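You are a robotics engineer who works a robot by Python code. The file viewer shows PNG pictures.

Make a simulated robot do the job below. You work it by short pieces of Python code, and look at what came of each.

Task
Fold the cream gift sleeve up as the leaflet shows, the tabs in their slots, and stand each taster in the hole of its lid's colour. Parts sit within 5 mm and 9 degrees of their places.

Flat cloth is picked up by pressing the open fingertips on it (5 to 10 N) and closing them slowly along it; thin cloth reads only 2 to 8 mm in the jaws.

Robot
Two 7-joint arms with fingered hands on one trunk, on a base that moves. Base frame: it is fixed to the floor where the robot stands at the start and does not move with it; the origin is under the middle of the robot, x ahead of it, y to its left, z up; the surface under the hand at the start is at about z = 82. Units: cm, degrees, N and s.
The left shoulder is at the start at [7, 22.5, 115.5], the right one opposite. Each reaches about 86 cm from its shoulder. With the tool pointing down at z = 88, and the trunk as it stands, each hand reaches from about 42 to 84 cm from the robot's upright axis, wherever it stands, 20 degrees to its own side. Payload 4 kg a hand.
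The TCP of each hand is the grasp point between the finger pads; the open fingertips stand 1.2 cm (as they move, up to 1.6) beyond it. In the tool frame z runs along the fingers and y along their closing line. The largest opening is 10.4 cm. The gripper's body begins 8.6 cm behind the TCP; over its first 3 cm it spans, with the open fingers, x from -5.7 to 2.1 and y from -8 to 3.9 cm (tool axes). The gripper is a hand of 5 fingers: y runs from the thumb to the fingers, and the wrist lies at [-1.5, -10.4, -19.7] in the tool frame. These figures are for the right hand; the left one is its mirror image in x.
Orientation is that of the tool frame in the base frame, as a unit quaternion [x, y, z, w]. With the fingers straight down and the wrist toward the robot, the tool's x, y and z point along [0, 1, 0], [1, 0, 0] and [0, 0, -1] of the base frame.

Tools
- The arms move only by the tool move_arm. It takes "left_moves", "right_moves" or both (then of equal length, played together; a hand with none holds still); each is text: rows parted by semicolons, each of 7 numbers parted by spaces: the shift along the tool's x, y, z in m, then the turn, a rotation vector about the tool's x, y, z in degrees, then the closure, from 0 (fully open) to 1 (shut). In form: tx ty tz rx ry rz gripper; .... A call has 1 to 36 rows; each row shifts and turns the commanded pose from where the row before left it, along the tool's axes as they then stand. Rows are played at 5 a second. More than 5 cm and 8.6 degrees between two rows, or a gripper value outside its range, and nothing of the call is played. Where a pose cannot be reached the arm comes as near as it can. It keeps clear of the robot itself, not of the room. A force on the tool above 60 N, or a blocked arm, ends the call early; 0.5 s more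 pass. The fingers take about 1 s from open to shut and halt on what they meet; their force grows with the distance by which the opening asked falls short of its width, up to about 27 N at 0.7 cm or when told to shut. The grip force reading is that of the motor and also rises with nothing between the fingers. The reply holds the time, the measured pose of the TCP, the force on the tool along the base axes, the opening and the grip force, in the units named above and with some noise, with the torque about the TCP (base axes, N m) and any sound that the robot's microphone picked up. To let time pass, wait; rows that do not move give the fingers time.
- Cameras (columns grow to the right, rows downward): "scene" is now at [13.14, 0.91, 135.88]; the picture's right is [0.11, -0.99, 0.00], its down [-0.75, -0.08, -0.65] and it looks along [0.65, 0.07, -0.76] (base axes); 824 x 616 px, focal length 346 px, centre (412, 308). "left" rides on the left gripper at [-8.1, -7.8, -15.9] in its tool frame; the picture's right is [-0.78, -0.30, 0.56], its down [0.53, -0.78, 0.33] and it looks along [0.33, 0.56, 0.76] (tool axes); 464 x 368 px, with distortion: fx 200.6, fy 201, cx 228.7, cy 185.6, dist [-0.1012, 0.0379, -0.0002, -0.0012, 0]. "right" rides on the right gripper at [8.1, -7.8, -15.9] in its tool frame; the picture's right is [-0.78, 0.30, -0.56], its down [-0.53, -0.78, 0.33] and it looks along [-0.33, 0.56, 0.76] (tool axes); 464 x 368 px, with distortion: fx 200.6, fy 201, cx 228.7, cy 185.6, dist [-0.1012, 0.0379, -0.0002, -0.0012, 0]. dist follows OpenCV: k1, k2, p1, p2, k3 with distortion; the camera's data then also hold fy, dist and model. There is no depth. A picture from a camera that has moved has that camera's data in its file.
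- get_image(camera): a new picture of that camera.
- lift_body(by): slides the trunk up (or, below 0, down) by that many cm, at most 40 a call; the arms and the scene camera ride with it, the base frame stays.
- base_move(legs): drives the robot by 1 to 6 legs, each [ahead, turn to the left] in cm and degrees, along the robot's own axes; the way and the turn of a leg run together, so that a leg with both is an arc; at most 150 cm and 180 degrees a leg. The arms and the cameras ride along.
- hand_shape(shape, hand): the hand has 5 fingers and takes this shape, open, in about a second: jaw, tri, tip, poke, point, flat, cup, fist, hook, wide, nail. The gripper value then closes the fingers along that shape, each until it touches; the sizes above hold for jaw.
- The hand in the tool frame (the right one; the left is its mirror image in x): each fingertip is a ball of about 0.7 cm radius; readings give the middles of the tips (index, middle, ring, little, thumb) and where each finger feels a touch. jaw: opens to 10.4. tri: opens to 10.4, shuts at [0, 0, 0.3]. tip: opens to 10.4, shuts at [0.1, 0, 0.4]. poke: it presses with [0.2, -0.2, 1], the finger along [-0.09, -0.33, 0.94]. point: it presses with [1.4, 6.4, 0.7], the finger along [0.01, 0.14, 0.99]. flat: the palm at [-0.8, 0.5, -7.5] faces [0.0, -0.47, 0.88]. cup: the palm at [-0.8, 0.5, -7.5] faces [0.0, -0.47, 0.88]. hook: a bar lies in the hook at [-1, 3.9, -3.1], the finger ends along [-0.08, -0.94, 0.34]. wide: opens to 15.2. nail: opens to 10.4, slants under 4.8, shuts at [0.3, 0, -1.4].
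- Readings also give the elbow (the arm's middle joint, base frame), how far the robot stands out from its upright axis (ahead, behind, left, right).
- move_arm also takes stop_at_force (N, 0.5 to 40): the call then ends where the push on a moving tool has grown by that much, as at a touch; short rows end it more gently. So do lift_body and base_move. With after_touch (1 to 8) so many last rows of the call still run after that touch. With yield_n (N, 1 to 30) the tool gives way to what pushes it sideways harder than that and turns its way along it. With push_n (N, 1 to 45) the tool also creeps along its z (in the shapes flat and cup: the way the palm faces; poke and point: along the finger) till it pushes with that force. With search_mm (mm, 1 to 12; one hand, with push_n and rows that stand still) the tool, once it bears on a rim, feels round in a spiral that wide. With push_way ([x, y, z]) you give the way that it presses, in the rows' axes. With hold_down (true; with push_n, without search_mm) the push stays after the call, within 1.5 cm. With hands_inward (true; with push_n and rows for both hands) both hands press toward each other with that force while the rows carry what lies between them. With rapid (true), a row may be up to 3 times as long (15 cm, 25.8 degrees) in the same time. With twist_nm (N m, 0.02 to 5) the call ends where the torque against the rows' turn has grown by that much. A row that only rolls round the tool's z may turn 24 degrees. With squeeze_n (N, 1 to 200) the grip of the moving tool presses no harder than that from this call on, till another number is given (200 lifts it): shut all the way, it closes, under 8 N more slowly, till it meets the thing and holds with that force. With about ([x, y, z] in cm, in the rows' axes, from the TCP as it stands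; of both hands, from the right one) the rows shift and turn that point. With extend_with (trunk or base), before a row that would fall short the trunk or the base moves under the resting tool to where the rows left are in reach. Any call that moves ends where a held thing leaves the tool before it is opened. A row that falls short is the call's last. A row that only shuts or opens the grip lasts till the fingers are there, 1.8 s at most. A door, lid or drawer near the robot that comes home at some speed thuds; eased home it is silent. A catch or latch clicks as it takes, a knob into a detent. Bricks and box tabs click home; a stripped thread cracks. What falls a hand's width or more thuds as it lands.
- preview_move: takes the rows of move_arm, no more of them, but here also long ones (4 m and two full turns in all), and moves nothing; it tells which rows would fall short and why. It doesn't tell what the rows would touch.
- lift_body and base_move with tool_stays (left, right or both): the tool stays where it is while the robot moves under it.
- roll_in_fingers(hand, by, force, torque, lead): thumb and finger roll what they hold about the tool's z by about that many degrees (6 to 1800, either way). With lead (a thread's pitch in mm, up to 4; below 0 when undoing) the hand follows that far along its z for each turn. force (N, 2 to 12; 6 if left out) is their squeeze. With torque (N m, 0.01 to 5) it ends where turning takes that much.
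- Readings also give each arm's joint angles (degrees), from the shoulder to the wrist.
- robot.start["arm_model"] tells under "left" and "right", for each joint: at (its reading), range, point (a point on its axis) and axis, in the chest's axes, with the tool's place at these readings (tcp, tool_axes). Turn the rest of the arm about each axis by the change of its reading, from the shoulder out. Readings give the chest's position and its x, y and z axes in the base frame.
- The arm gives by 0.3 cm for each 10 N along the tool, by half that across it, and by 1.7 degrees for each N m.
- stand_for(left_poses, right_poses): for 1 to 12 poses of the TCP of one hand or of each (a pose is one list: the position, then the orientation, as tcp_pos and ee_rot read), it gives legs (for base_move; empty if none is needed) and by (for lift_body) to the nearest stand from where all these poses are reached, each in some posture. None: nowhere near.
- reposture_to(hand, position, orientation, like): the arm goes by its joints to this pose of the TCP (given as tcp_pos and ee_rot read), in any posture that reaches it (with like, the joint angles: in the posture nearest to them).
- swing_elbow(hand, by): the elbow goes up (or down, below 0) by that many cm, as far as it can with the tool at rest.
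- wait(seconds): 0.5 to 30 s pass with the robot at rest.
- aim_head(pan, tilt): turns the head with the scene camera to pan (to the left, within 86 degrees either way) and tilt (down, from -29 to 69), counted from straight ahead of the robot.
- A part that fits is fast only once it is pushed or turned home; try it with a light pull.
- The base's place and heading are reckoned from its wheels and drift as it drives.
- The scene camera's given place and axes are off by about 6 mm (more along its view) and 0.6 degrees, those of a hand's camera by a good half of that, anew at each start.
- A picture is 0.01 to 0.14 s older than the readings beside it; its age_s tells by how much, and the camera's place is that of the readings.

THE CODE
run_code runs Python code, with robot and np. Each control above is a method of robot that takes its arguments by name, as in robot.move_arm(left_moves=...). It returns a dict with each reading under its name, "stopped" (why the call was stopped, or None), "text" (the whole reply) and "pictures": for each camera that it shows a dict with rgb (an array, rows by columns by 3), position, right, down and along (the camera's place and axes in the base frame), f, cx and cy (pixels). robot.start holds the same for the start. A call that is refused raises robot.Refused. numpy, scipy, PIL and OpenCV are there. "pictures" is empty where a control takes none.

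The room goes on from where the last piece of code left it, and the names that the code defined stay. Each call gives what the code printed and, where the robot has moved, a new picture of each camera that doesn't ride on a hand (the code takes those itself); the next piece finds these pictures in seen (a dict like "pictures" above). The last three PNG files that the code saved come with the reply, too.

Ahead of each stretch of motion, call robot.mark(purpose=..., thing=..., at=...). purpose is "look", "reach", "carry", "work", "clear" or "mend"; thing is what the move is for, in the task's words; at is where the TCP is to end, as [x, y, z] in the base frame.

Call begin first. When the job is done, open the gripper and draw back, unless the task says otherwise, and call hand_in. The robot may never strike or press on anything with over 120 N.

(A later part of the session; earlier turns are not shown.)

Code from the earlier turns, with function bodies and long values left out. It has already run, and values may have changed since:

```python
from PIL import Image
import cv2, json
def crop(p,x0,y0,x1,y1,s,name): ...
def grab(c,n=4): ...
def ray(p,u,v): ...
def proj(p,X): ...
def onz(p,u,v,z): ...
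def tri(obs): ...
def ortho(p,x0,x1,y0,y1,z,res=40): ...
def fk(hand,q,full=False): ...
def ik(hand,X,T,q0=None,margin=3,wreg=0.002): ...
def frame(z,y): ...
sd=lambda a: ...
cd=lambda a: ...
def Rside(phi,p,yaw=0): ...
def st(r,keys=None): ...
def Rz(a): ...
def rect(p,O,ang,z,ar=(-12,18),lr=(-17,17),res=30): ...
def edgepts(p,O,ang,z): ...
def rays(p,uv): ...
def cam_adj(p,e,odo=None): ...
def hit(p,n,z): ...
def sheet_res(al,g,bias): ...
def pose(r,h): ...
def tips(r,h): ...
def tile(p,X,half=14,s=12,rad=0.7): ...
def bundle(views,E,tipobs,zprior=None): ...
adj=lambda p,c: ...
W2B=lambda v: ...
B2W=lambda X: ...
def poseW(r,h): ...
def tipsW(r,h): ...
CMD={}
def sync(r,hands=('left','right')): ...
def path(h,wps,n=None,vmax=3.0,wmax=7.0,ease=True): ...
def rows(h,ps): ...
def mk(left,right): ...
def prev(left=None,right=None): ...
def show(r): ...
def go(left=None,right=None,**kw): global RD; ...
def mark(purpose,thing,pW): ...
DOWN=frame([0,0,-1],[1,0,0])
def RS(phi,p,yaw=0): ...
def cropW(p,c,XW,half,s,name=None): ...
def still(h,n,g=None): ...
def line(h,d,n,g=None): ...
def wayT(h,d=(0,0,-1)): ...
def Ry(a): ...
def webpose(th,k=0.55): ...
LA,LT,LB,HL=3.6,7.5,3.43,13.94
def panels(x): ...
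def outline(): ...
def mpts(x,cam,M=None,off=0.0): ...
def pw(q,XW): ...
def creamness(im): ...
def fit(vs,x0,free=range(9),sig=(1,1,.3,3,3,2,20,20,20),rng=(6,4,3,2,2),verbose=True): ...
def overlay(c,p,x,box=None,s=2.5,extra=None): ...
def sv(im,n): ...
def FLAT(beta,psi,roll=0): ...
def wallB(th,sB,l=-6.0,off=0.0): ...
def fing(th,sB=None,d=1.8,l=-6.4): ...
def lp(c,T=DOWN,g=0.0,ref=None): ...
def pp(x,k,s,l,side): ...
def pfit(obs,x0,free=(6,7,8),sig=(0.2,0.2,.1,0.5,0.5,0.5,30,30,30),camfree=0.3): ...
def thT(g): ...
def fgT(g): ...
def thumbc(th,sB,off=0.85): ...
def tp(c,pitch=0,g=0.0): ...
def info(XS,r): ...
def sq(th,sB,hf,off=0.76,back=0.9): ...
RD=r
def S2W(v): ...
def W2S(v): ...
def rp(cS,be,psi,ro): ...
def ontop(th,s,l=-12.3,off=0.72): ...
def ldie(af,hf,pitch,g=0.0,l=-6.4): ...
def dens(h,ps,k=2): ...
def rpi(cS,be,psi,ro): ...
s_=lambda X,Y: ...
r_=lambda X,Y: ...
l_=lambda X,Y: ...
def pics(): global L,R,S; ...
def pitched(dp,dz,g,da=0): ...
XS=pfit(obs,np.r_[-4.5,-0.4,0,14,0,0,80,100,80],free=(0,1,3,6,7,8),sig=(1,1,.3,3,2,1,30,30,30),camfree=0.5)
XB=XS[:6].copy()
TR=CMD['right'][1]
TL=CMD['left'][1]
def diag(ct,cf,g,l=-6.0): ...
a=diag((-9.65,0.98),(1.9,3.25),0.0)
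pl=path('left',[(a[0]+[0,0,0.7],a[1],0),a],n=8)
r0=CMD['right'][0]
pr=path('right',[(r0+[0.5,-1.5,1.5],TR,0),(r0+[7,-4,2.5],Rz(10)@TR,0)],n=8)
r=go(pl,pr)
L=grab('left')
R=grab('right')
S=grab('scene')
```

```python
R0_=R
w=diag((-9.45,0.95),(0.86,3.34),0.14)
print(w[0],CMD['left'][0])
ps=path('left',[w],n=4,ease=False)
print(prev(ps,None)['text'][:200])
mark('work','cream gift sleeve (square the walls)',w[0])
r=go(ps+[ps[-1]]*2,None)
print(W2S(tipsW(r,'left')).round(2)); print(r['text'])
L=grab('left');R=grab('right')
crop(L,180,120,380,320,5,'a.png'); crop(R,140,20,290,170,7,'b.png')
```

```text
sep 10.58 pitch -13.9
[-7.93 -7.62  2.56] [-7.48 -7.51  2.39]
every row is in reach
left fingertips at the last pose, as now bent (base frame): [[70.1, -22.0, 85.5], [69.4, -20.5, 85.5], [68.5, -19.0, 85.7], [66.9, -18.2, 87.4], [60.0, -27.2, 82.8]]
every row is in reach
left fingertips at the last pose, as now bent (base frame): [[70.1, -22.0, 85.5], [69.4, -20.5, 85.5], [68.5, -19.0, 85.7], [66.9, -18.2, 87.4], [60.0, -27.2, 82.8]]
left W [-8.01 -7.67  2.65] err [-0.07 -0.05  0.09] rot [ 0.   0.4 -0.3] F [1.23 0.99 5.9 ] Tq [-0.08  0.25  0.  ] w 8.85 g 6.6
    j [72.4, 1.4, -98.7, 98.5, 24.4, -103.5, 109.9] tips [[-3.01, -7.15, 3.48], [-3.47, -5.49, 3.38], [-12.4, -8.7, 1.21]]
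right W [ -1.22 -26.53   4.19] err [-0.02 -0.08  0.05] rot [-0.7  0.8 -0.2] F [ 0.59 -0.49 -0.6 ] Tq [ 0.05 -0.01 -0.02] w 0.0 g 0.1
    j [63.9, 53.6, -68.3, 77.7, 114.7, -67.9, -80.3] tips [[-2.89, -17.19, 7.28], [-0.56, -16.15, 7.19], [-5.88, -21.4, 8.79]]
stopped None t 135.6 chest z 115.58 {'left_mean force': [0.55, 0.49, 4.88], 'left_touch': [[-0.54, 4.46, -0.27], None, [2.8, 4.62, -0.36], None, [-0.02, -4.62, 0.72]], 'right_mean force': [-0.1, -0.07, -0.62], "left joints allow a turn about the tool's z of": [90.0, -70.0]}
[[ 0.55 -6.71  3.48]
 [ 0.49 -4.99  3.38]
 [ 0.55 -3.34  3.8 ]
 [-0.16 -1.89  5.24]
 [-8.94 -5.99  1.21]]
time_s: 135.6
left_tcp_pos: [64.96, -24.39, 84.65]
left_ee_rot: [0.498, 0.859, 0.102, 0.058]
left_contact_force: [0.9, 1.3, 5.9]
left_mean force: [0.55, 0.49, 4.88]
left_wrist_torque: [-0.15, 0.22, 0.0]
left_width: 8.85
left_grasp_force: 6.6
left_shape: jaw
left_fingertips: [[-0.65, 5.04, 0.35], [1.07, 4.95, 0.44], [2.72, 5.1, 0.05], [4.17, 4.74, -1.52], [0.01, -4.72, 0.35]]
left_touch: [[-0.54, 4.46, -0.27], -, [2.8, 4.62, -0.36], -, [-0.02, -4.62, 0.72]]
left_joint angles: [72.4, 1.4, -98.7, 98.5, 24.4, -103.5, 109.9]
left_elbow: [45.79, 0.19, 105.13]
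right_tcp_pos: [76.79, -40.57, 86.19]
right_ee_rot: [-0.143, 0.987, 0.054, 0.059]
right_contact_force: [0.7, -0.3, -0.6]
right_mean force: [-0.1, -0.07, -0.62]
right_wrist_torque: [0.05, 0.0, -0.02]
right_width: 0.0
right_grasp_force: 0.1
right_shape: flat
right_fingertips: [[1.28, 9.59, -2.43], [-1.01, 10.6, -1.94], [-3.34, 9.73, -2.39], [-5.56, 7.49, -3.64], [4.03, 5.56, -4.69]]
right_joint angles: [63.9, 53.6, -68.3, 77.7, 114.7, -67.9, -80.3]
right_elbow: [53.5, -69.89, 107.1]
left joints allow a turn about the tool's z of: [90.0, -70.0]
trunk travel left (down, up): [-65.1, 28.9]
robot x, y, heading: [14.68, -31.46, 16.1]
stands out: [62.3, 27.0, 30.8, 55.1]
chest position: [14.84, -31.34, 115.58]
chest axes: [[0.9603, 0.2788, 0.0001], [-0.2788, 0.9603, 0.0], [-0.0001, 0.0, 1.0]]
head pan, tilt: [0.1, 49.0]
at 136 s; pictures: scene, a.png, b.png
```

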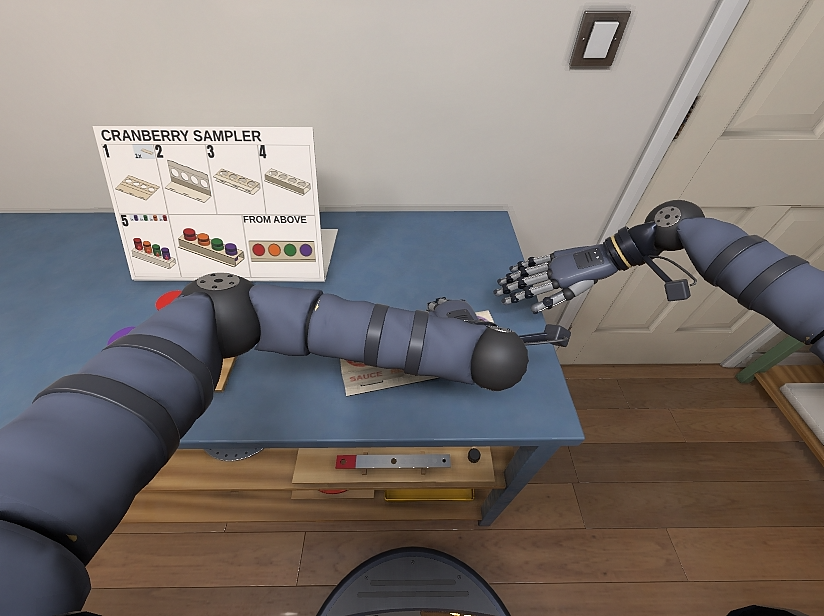

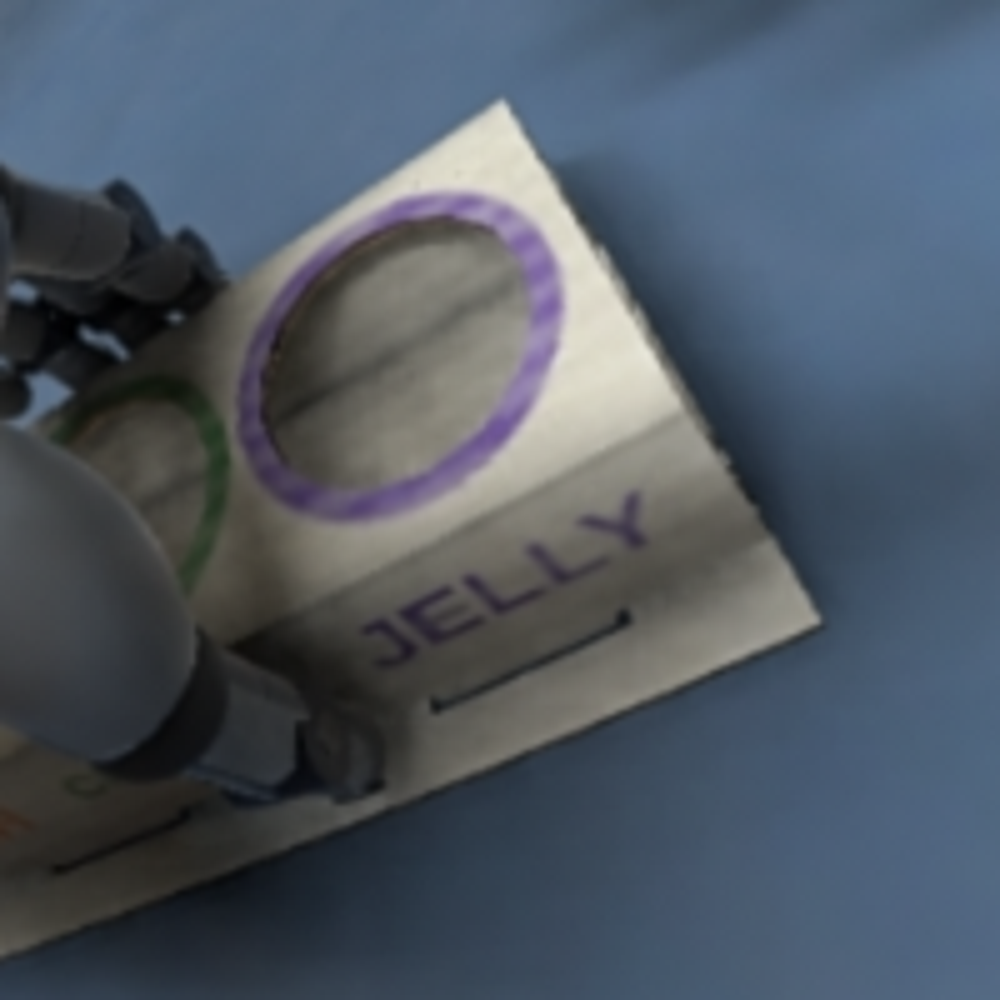

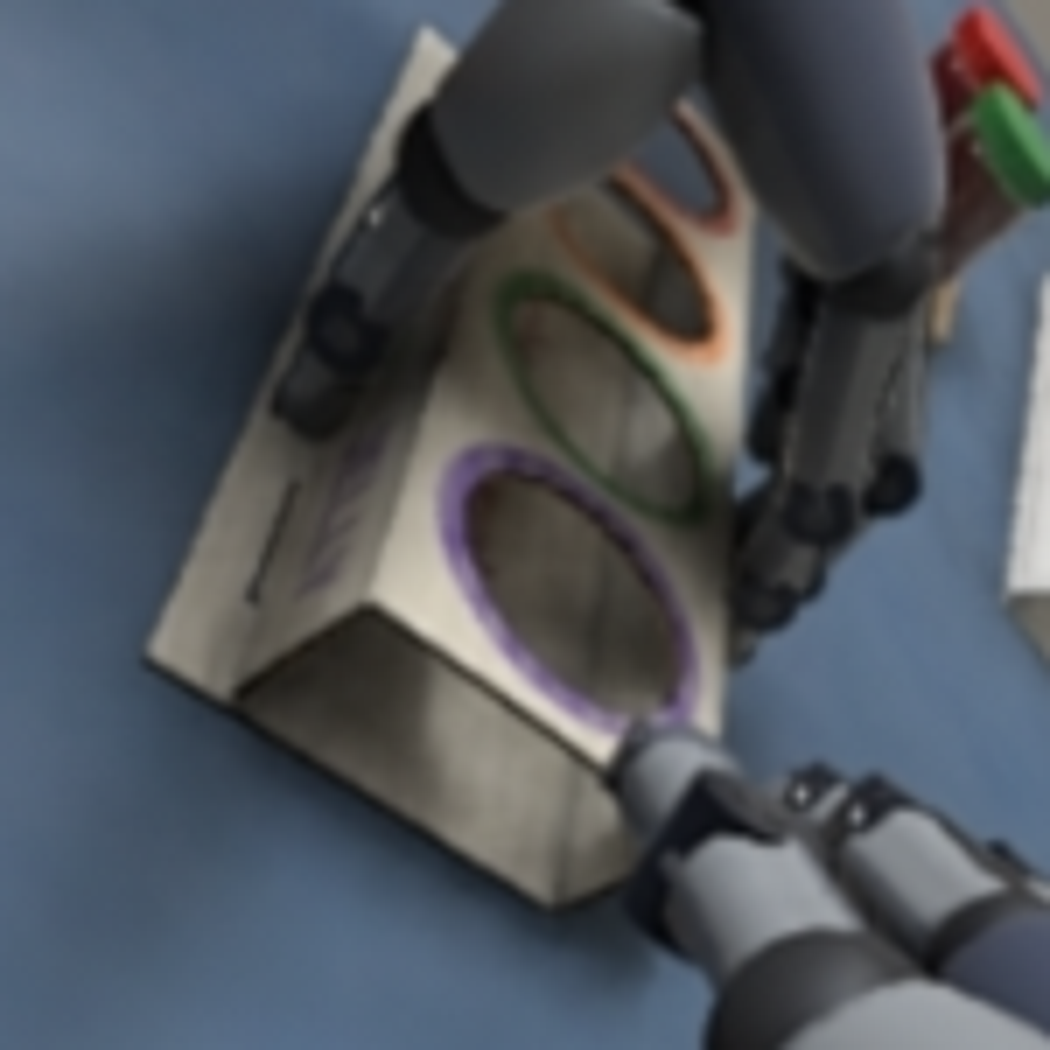

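```python
def uvc(x0,y0,s): return lambda X,Y: np.array([x0+X/s,y0+Y/s])
a=uvc(180,120,5); b=uvc(140,20,7)
obs=[('right',R,(0,-8.8,-HL,1),b(148,650)),('right',R,(3,LB,-HL,-1),b(234,692)),('right',R,(2,LT,-HL,-1),b(370,601)),('right',R,(0,0,-HL,-1),b(552,912)),('right',R,(0,-8.8,HL,1),b(424,25)),
     ('left',L,(0,-8.8,-HL,1),a(822,620)),('left',L,(3,LB,-HL,-1),a(768,540)),('left',L,(2,LT,-HL,-1),a(685,410)),('left',L,(2,0,-HL,-1),a(503,98))]
x=pfit(obs,XS,free=(0,1,3,6,7,8),sig=(3,3,.1,5,0.5,0.5,30,30,30))
Image.fromarray(overlay('right',R,x,(140,20,290,170),7)).save('b.png'); Image.fromarray(overlay('left',L,x,(180,120,380,320),5)).save('a.png')
for k in range(4): print(panels(x)[k][0])
print(pp(x,3,LB,0,0))
```

```text
pfit [ -5.96  -0.87   0.    12.32   0.     0.    77.36 102.55  81.92] cam [ 0.03 -0.14  0.03 -0.12  0.05  0.08] res [ 1.  -0.2 -0.7  0.7  0.2 -0.1 -2.2  0.2  0.2 -0.5 -0.7  0.1  0.6 -0.3 -0.4 -0.3  1.   3.2]
[-5.96 -0.87  0.14]
[-5.96 -0.87  0.14]
[-5.19 -0.7   3.65]
[-12.52  -2.3    3.66]
[-12.99  -2.4    0.27]
at 136 s; pictures: b.png, a.png
```

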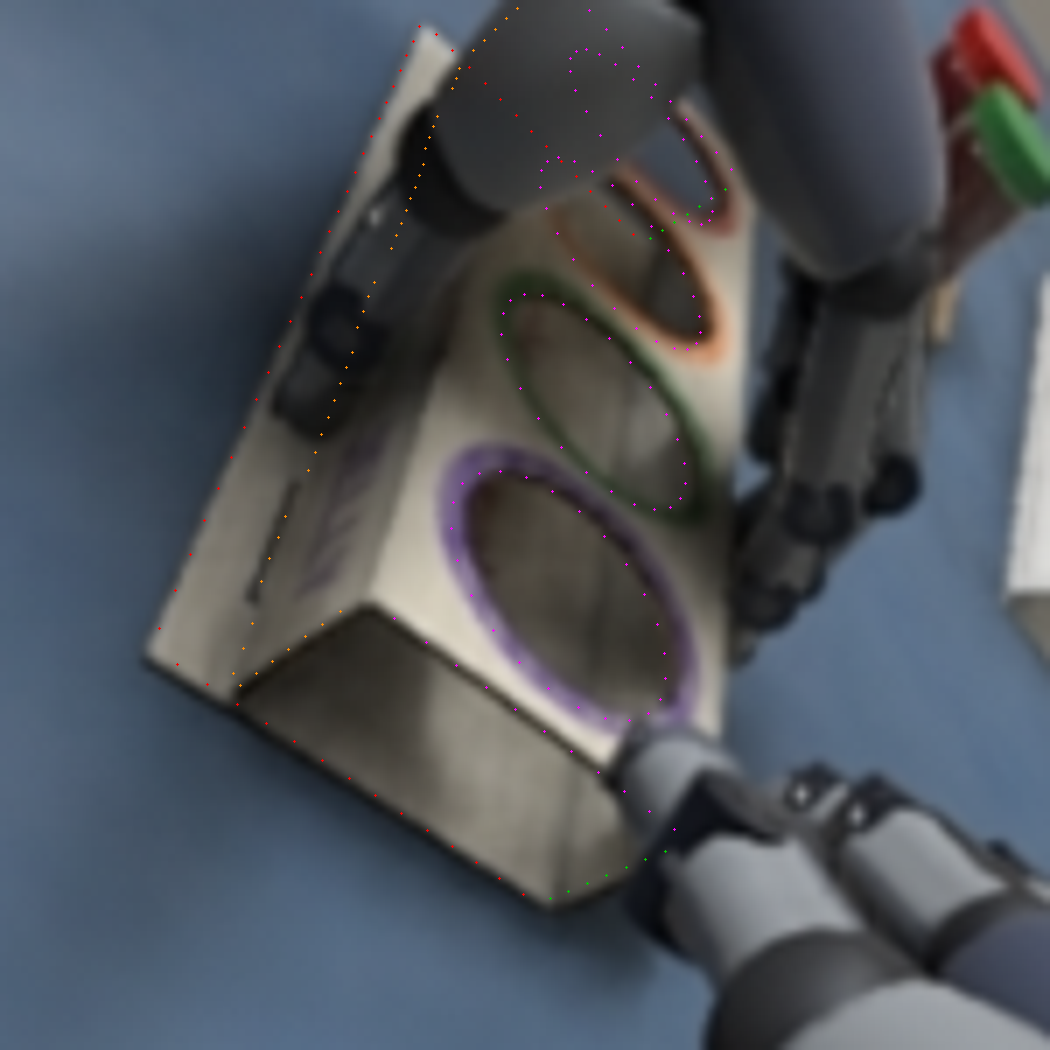

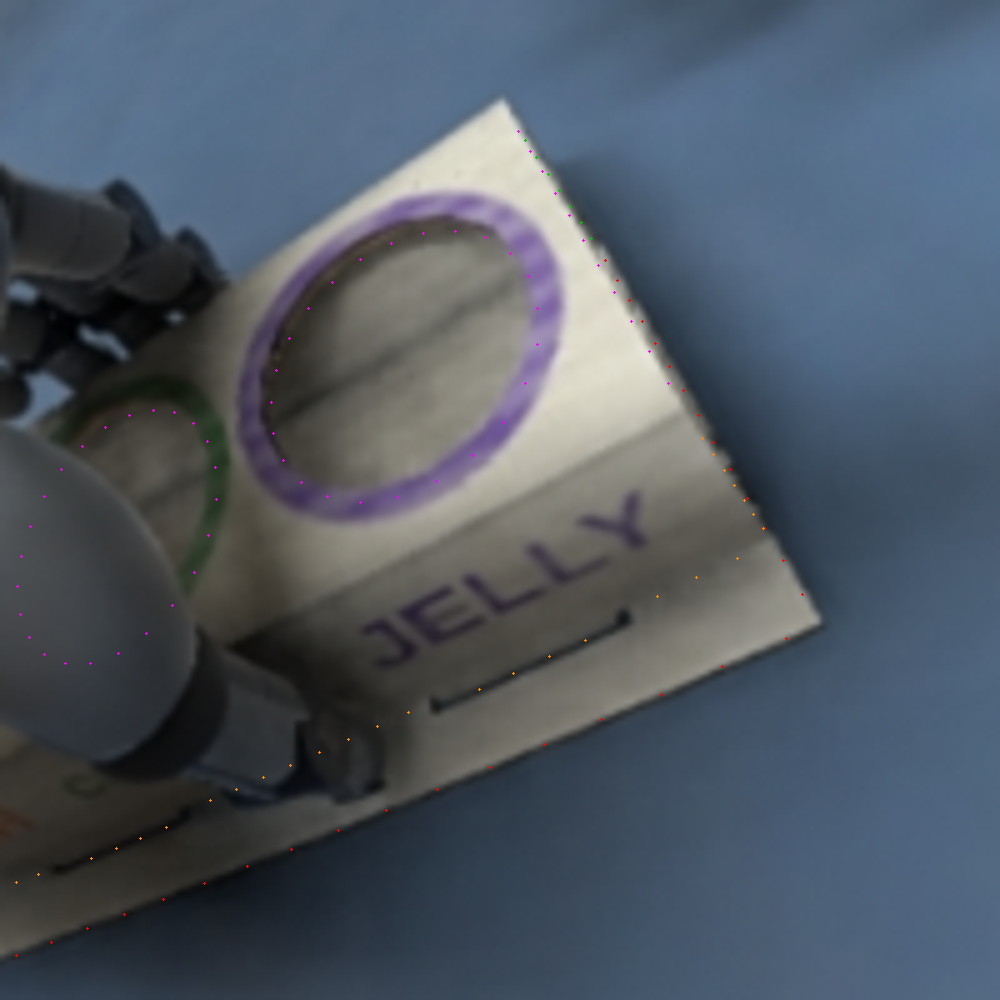

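```python
XS=x.copy(); XB=x[:6].copy()
print(W2S(tipsW(RD,'left')).round(2))
w=diag((-8.25,1.1),(0.75,3.45),0.26,l=-6.28)
print(w[0],CMD['left'][0])
ps=path('left',[w],n=4,ease=False)
mark('work','cream gift sleeve (square the walls)',w[0])
r=go(ps+[ps[-1]]*2,None)
print(W2S(tipsW(r,'left')).round(2)); print(r['left_fingertips'])
L=grab('left');R=grab('right')
crop(L,180,120,380,320,5,'a.png'); crop(R,140,20,290,170,7,'b.png')
```

```text
[[ 1.54 -6.77  3.48]
 [ 1.44 -5.05  3.38]
 [ 1.47 -3.4   3.8 ]
 [ 0.72 -1.96  5.24]
 [-7.96 -6.28  1.21]]
sep 9.30 pitch -15.6
[-8.37 -7.82  2.78] [-7.93 -7.62  2.56]
left W [-8.44 -7.66  2.87] err [-0.08  0.15  0.09] rot [-0.3  0.1  0.1] F [2.04 1.28 4.6 ] Tq [-0.03  0.17  0.01] w 8.48 g 15.8
    j [72.4, 1.3, -99.9, 99.9, 22.4, -104.1, 110.6] tips [[-3.54, -7.24, 3.8], [-4.07, -5.59, 3.67], [-12.72, -8.53, 1.31]]
right W [ -1.22 -26.51   4.2 ] err [-0.01 -0.06  0.06] rot [-0.7  0.8 -0.2] F [-0.32 -0.74  0.2 ] Tq [ 0.    0.   -0.01] w 0.0 g 0.0
    j [63.9, 53.6, -68.3, 77.7, 114.7, -67.9, -80.3] tips [[-2.88, -17.17, 7.29], [-0.55, -16.13, 7.2], [-5.87, -21.38, 8.8]]
stopped None t 136.9 chest z 115.58 {'left_mean force': [1.72, 1.54, 5.03], 'left_touch': [[-0.57, 4.62, -0.43], [1.07, 4.32, 0.19], [2.82, 4.6, -0.53], None, [-0.09, -4.4, 0.76]], 'right_mean force': [0.03, -0.16, 0.47], "left joints allow a turn about the tool's z of": [100.0, -70.0]}
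[[ 1.   -6.74  3.8 ]
 [ 0.83 -5.02  3.67]
 [ 0.99 -3.3   4.1 ]
 [ 0.11 -1.93  5.47]
 [-8.24 -6.05  1.31]]
[[-0.64, 4.95, 0.4], [1.08, 4.76, 0.47], [2.8, 5.03, 0.09], [4.16, 4.55, -1.46], [0.08, -4.62, 0.35]]
at 137 s; pictures: scene, a.png, b.png
```

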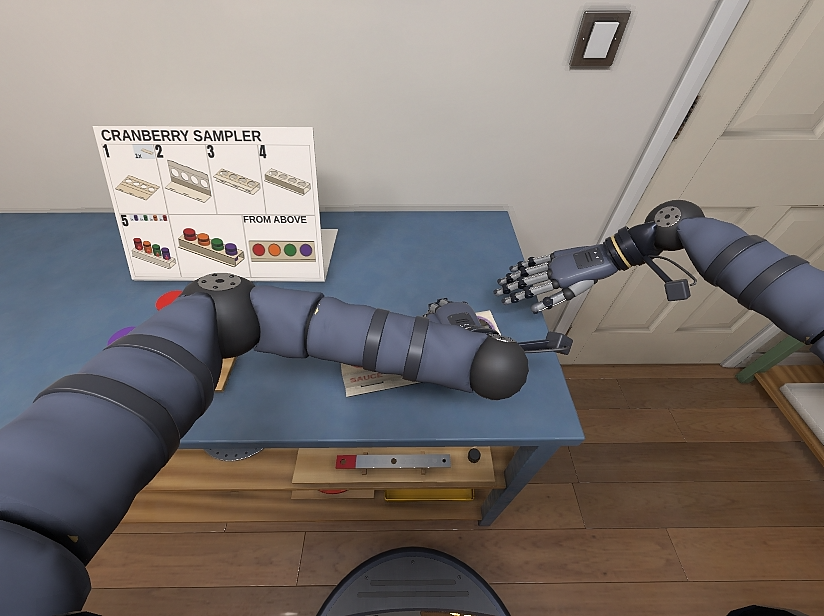

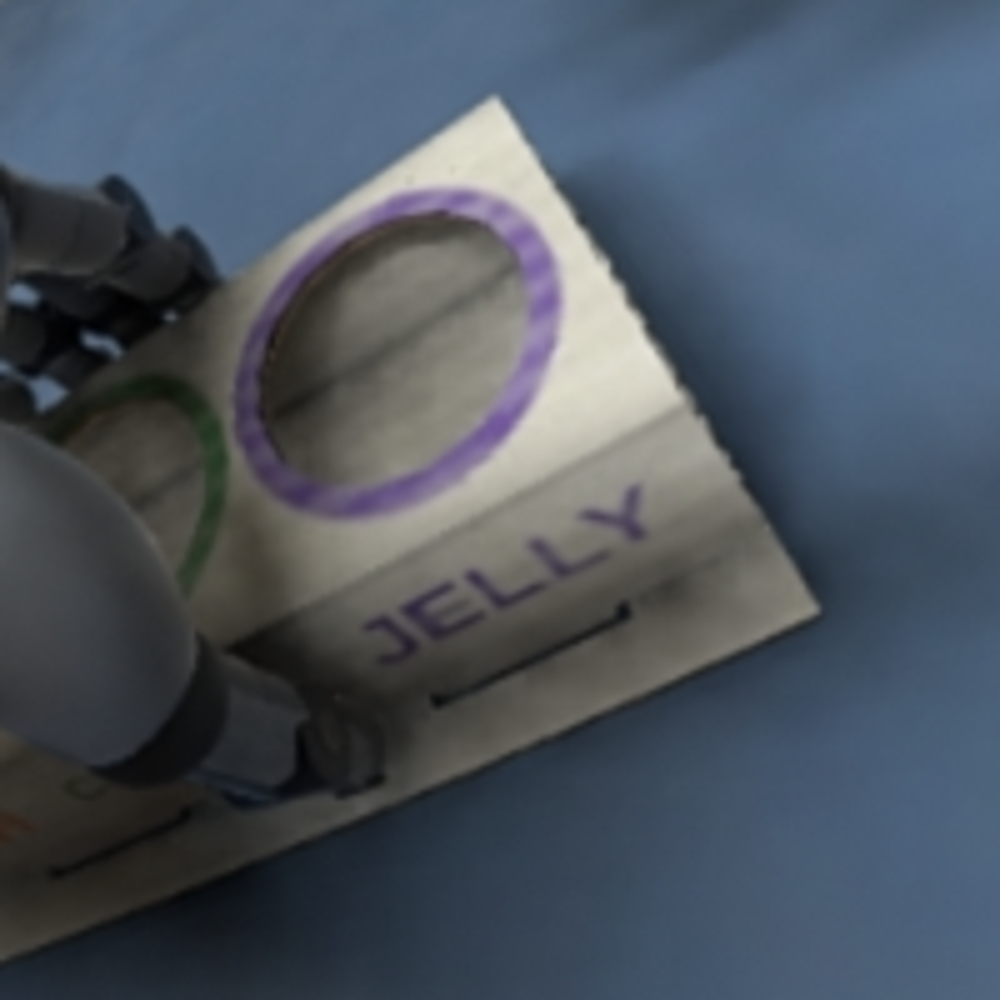

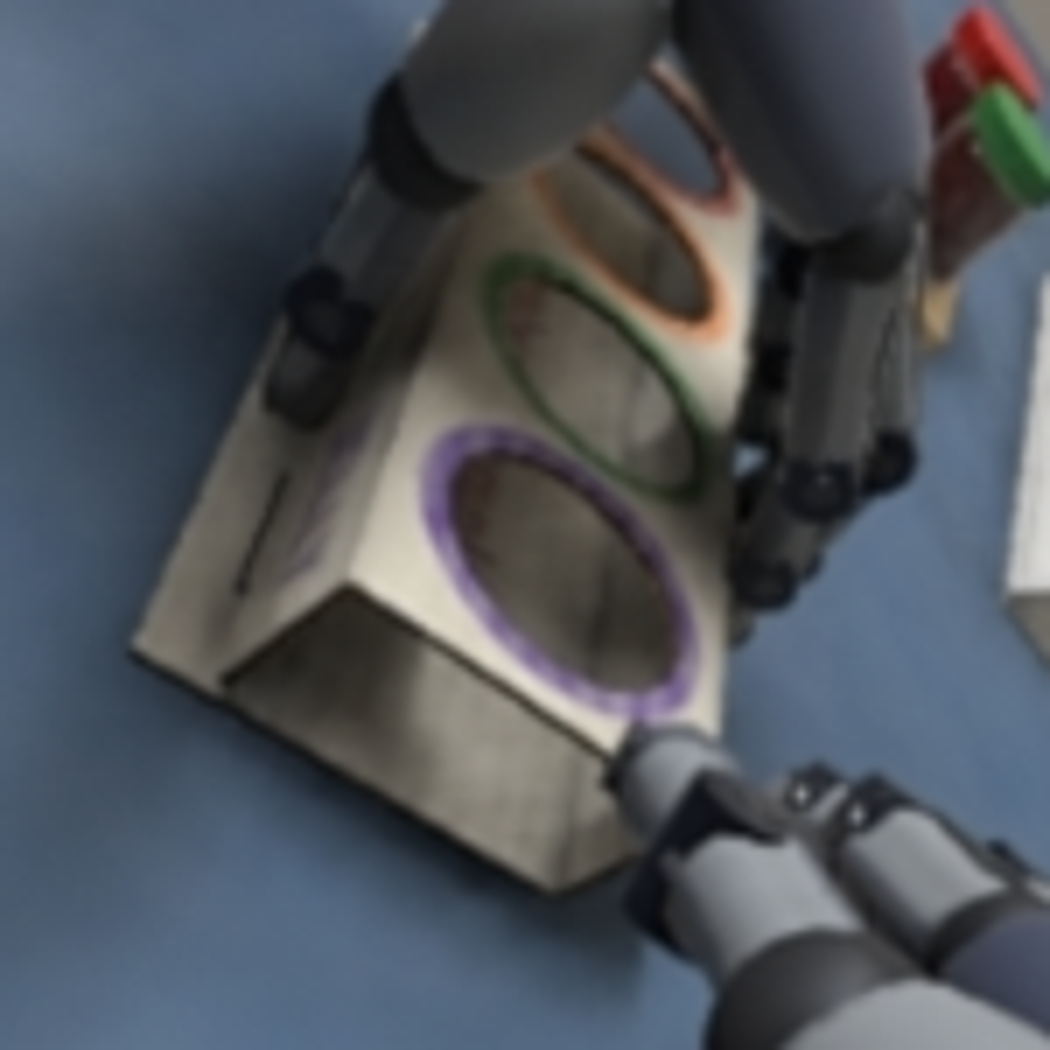

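```python
obs=[('right',R,(0,-8.8,-HL,1),b(135,640)),('right',R,(3,LB,-HL,-1),b(222,682)),('right',R,(2,LT,-HL,-1),b(351,580)),('right',R,(0,0,-HL,-1),b(553,896)),
     ('left',L,(0,-8.8,-HL,1),a(820,606)),('left',L,(2,LT,-HL,-1),a(690,403)),('left',L,(2,0,-HL,-1),a(495,95))]
x=pfit(obs,XS,free=(0,1,2,3,4,6,7,8),sig=(3,3,.5,5,5,0.5,30,30,30),camfree=0.15)
Image.fromarray(overlay('right',R,x,(140,60,260,170),9)).save('b.png'); Image.fromarray(overlay('left',L,x,(240,120,380,290),6)).save('a.png')
crop(R,150,90,240,160,12,'c.png')
for k in range(4): print(panels(x)[k][0])
print(pp(x,3,LB,0,0))
```

```text
pfit [ -6.15  -1.07   0.84  11.99  -5.13   0.    76.6  103.54  81.61] cam [ 0.   -0.11 -0.04  0.03 -0.03 -0.01] res [ 0.4  0.1 -0.6  0.9 -0.7 -0.5 -0.5 -0.4 -0.1  0.  -0.4 -0.7  0.2  0.1]
[-6.15 -1.07  0.98]
[-6.15 -1.07  0.98]
[-5.65 -0.96  4.54]
[-12.95  -2.51   3.85]
[-13.13  -2.55   0.42]
at 137 s; pictures: b.png, a.png, c.png
```

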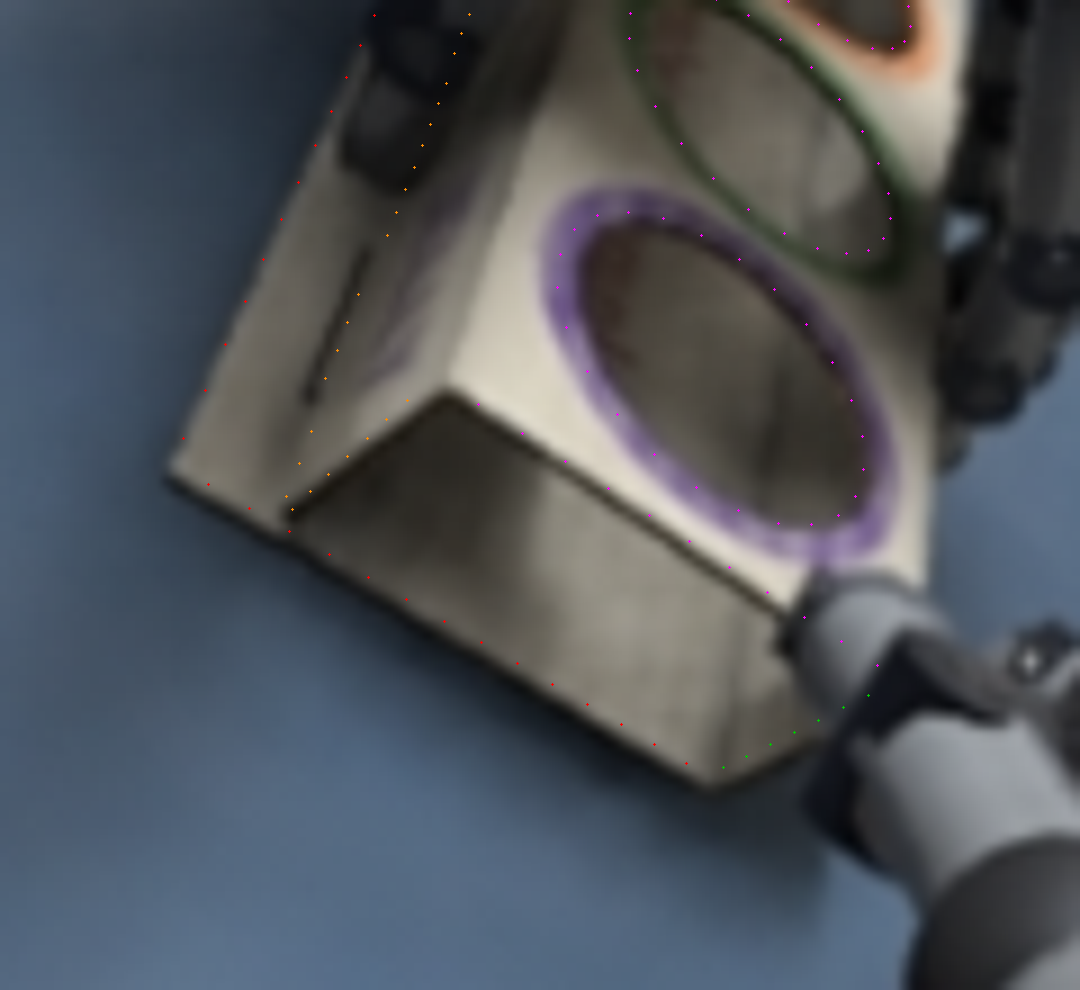

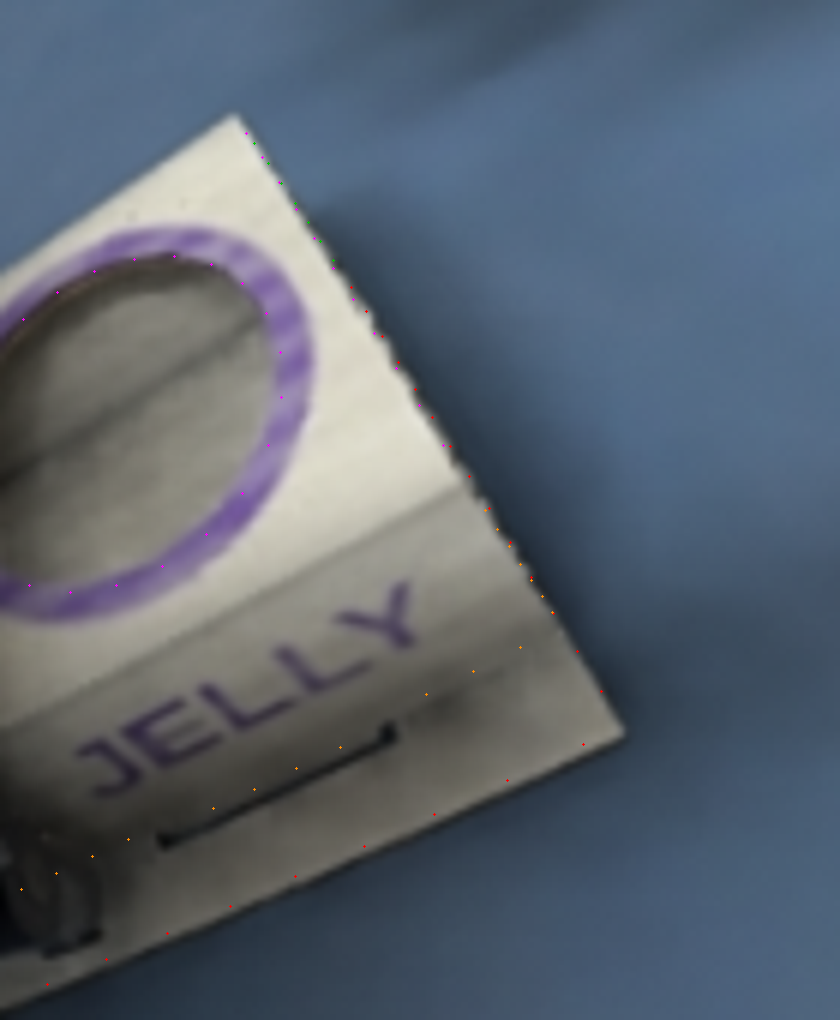

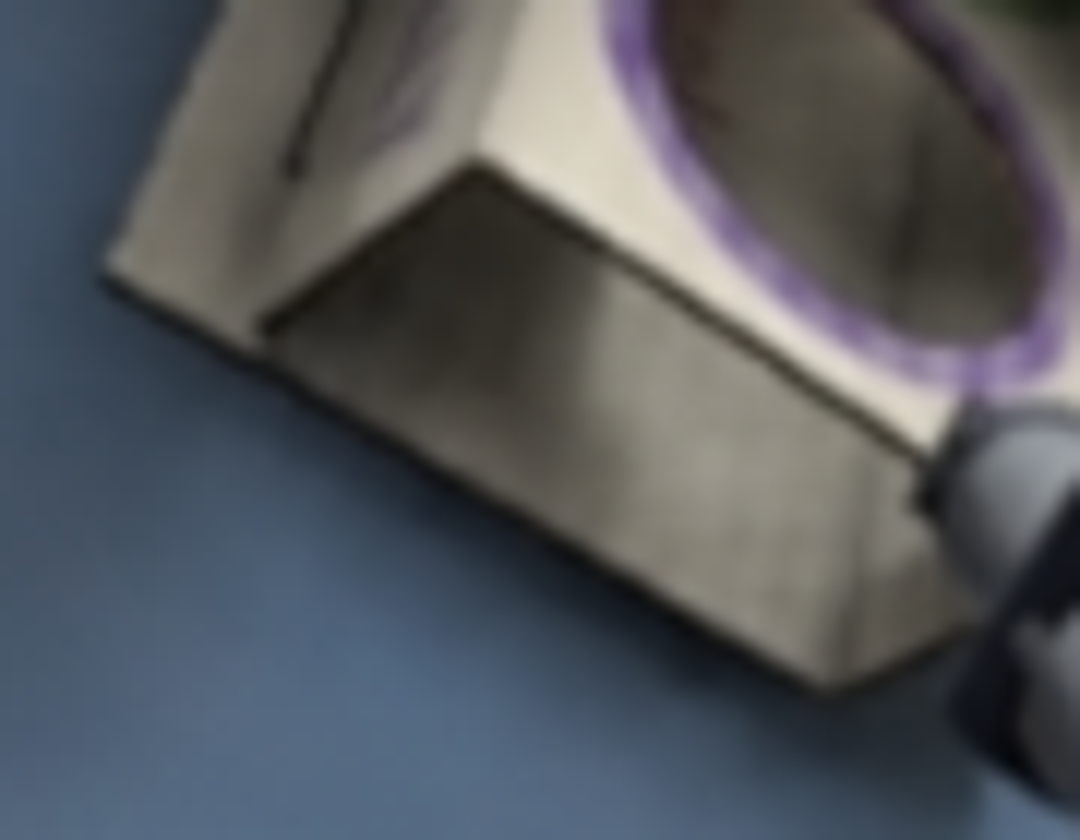

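```python
Rp,Lp=R,L
# level the sleeve again by pitching about the thumb tip, and squeeze harder
p0,T0=CMD['left']; th=tipsW(RD,'left')[4]
Q=Rz(XB[3])@Ry(4.0)@Rz(-XB[3])
w=(th+Q@(p0-th)+[0,0,0.05],Q@T0,0.29)
print(w[0],p0)
ps=path('left',[w],n=3,ease=False)
mark('work','cream gift sleeve (square the walls)',w[0])
r=go(ps+[ps[-1]]*3,None,squeeze_n=25)
print(W2S(tipsW(r,'left')).round(2)); print(r['left_fingertips'])
L=grab('left');R=grab('right')
crop(L,180,120,380,320,5,'a.png'); crop(R,140,20,290,170,7,'b.png')
```

```text
[-8.28 -7.8   2.52] [-8.37 -7.82  2.78]
left W [-8.44 -7.62  2.48] err [-0.16  0.18 -0.04] rot [-0.   0.3  0. ] F [ 1.14 -0.02  2.2 ] Tq [-0.02  0.07  0.01] w 8.19 g 24.7
    j [72.7, 1.9, -98.4, 98.7, 26.3, -101.8, 109.1] tips [[-3.68, -7.23, 3.0], [-4.08, -5.57, 3.05], [-12.82, -8.5, 1.23]]
right W [ -1.21 -26.54   4.18] err [-0.   -0.09  0.04] rot [-0.7  0.8 -0.2] F [0.95 0.76 0.5 ] Tq [ 0.04 -0.01  0.  ] w 0.0 g 0.1
    j [63.8, 53.6, -68.3, 77.6, 114.7, -67.9, -80.4] tips [[-2.87, -17.21, 7.27], [-0.54, -16.17, 7.18], [-5.86, -21.41, 8.78]]
stopped None t 138.3 chest z 115.73 {'left_mean force': [0.49, 0.7, 2.34], 'left_touch': [[-0.55, 4.61, -0.53], [1.15, 4.3, 0.23], [2.83, 4.63, -0.37], None, [0.04, -4.16, 0.49]], 'right_mean force': [-0.08, 0.15, -0.09], "left joints allow a turn about the tool's z of": [90.0, -70.0]}
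[[ 0.87 -6.7   3.  ]
 [ 0.83 -5.    3.05]
 [ 0.89 -3.25  3.4 ]
 [ 0.26 -1.87  4.7 ]
 [-8.33 -5.99  1.23]]
[[-0.63, 4.75, 0.42], [1.07, 4.72, 0.36], [2.82, 4.85, 0.03], [4.2, 4.48, -1.36], [0.08, -4.62, 0.35]]
at 138 s; pictures: scene, a.png, b.png
```

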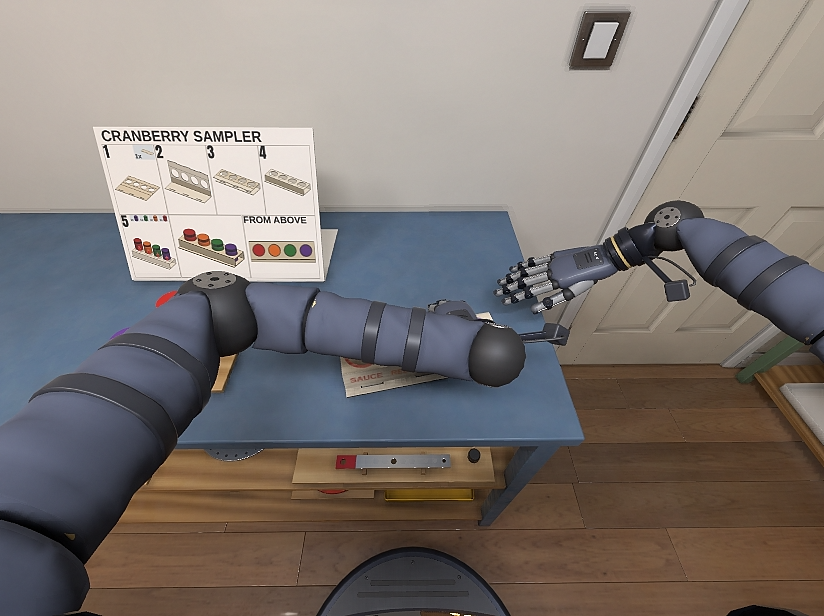

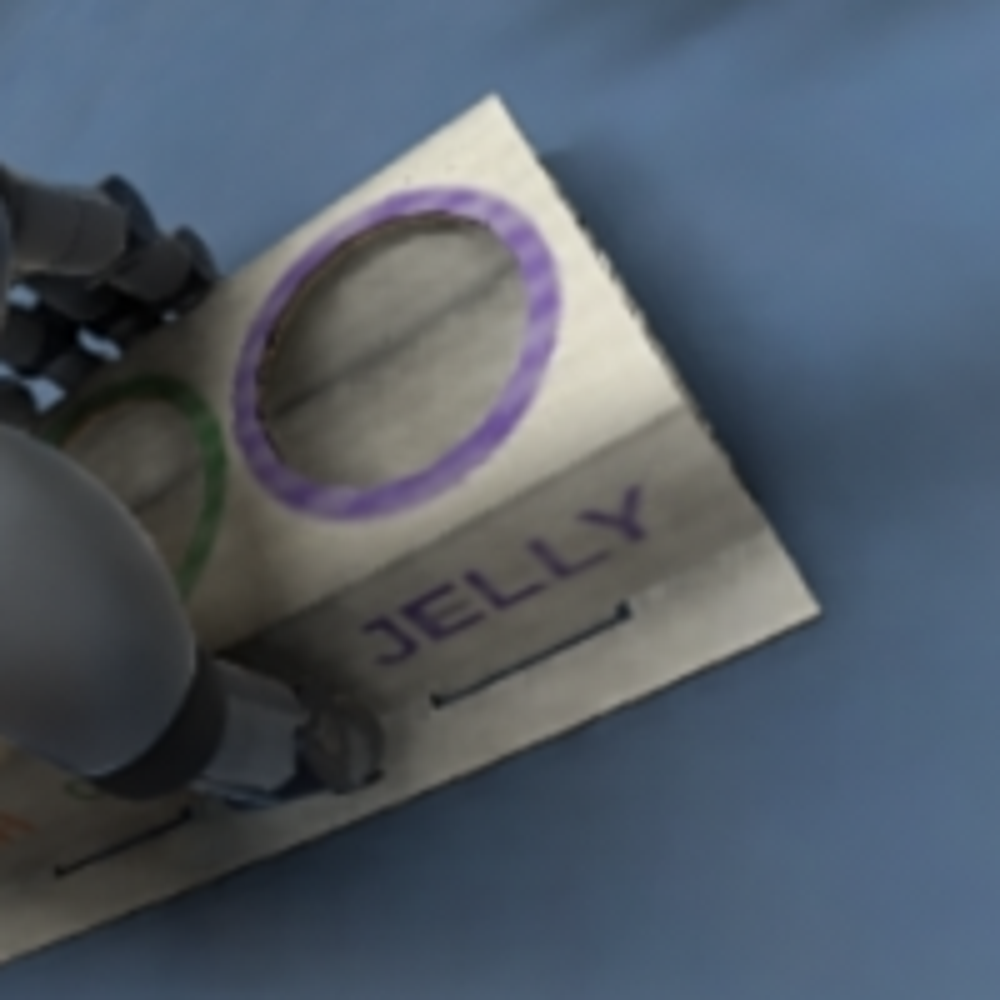

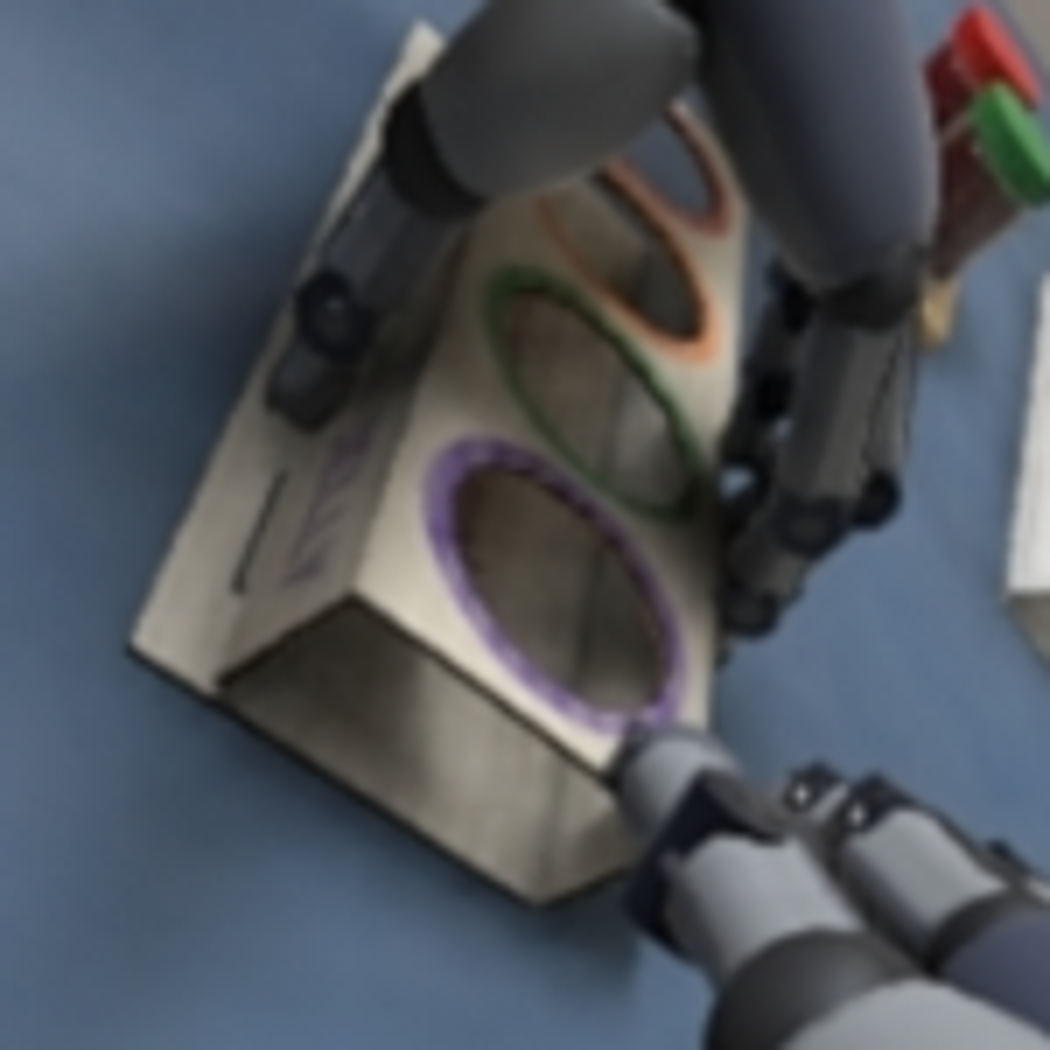

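```python
obs=[('right',R,(0,-8.8,-HL,1),b(131,639)),('right',R,(3,LB,-HL,-1),b(217,684)),('right',R,(2,LT,-HL,-1),b(355,590)),('right',R,(0,0,-HL,-1),b(538,908)),('right',R,(0,-8.8,HL,1),b(419,20)),
     ('left',L,(0,-8.8,-HL,1),a(820,607)),('left',L,(3,LB,-HL,-1),a(768,530)),('left',L,(2,LT,-HL,-1),a(690,403)),('left',L,(2,0,-HL,-1),a(495,93))]
x=pfit(obs,XS,free=(0,1,2,3,4,6,7,8),sig=(3,3,.2,5,1,0.5,30,30,30),camfree=0.15)
x9=x.copy(); x9[6:]=90
x9=pfit(obs,x9,free=(0,1,2,3,4),sig=(3,3,.2,5,1,0.5,30,30,30),camfree=0.15)
def wire(c,p,x,box,s,name):
    im=overlay(c,p,x,box,s); q=adj(p,c)
    for l in (-HL,HL):
        P=np.array([pp(x,0,-8.8,l,0),pp(x,0,0,l,0),pp(x,2,0,l,0),pp(x,3,0,l,0),pp(x,3,LB,l,0)])
        uv=(pw(q,P)-box[:2])*s
        cv2.polylines(im,[uv.astype(np.int32)],False,(0,255,255),1)
    Image.fromarray(im).save(name)
wire('right',R,x9,(140,60,260,170),8,'b.png'); wire('right',R,x,(140,60,260,170),8,'a.png')
S=grab('scene',12); crop(S,120,140,325,285,6,'c.png')
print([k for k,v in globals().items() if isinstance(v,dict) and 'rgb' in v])
```

```text
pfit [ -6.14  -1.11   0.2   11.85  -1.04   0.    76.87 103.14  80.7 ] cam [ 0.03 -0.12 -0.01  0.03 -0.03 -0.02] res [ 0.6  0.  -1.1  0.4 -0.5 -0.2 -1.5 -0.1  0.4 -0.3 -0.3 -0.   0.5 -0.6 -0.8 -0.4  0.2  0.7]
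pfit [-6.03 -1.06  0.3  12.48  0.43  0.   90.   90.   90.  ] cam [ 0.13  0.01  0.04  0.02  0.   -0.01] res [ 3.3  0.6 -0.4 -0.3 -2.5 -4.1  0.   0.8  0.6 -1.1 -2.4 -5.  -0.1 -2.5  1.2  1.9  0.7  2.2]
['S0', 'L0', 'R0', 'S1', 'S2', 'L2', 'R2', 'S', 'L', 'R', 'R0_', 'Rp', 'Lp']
at 138 s; pictures: b.png, a.png, c.png
```

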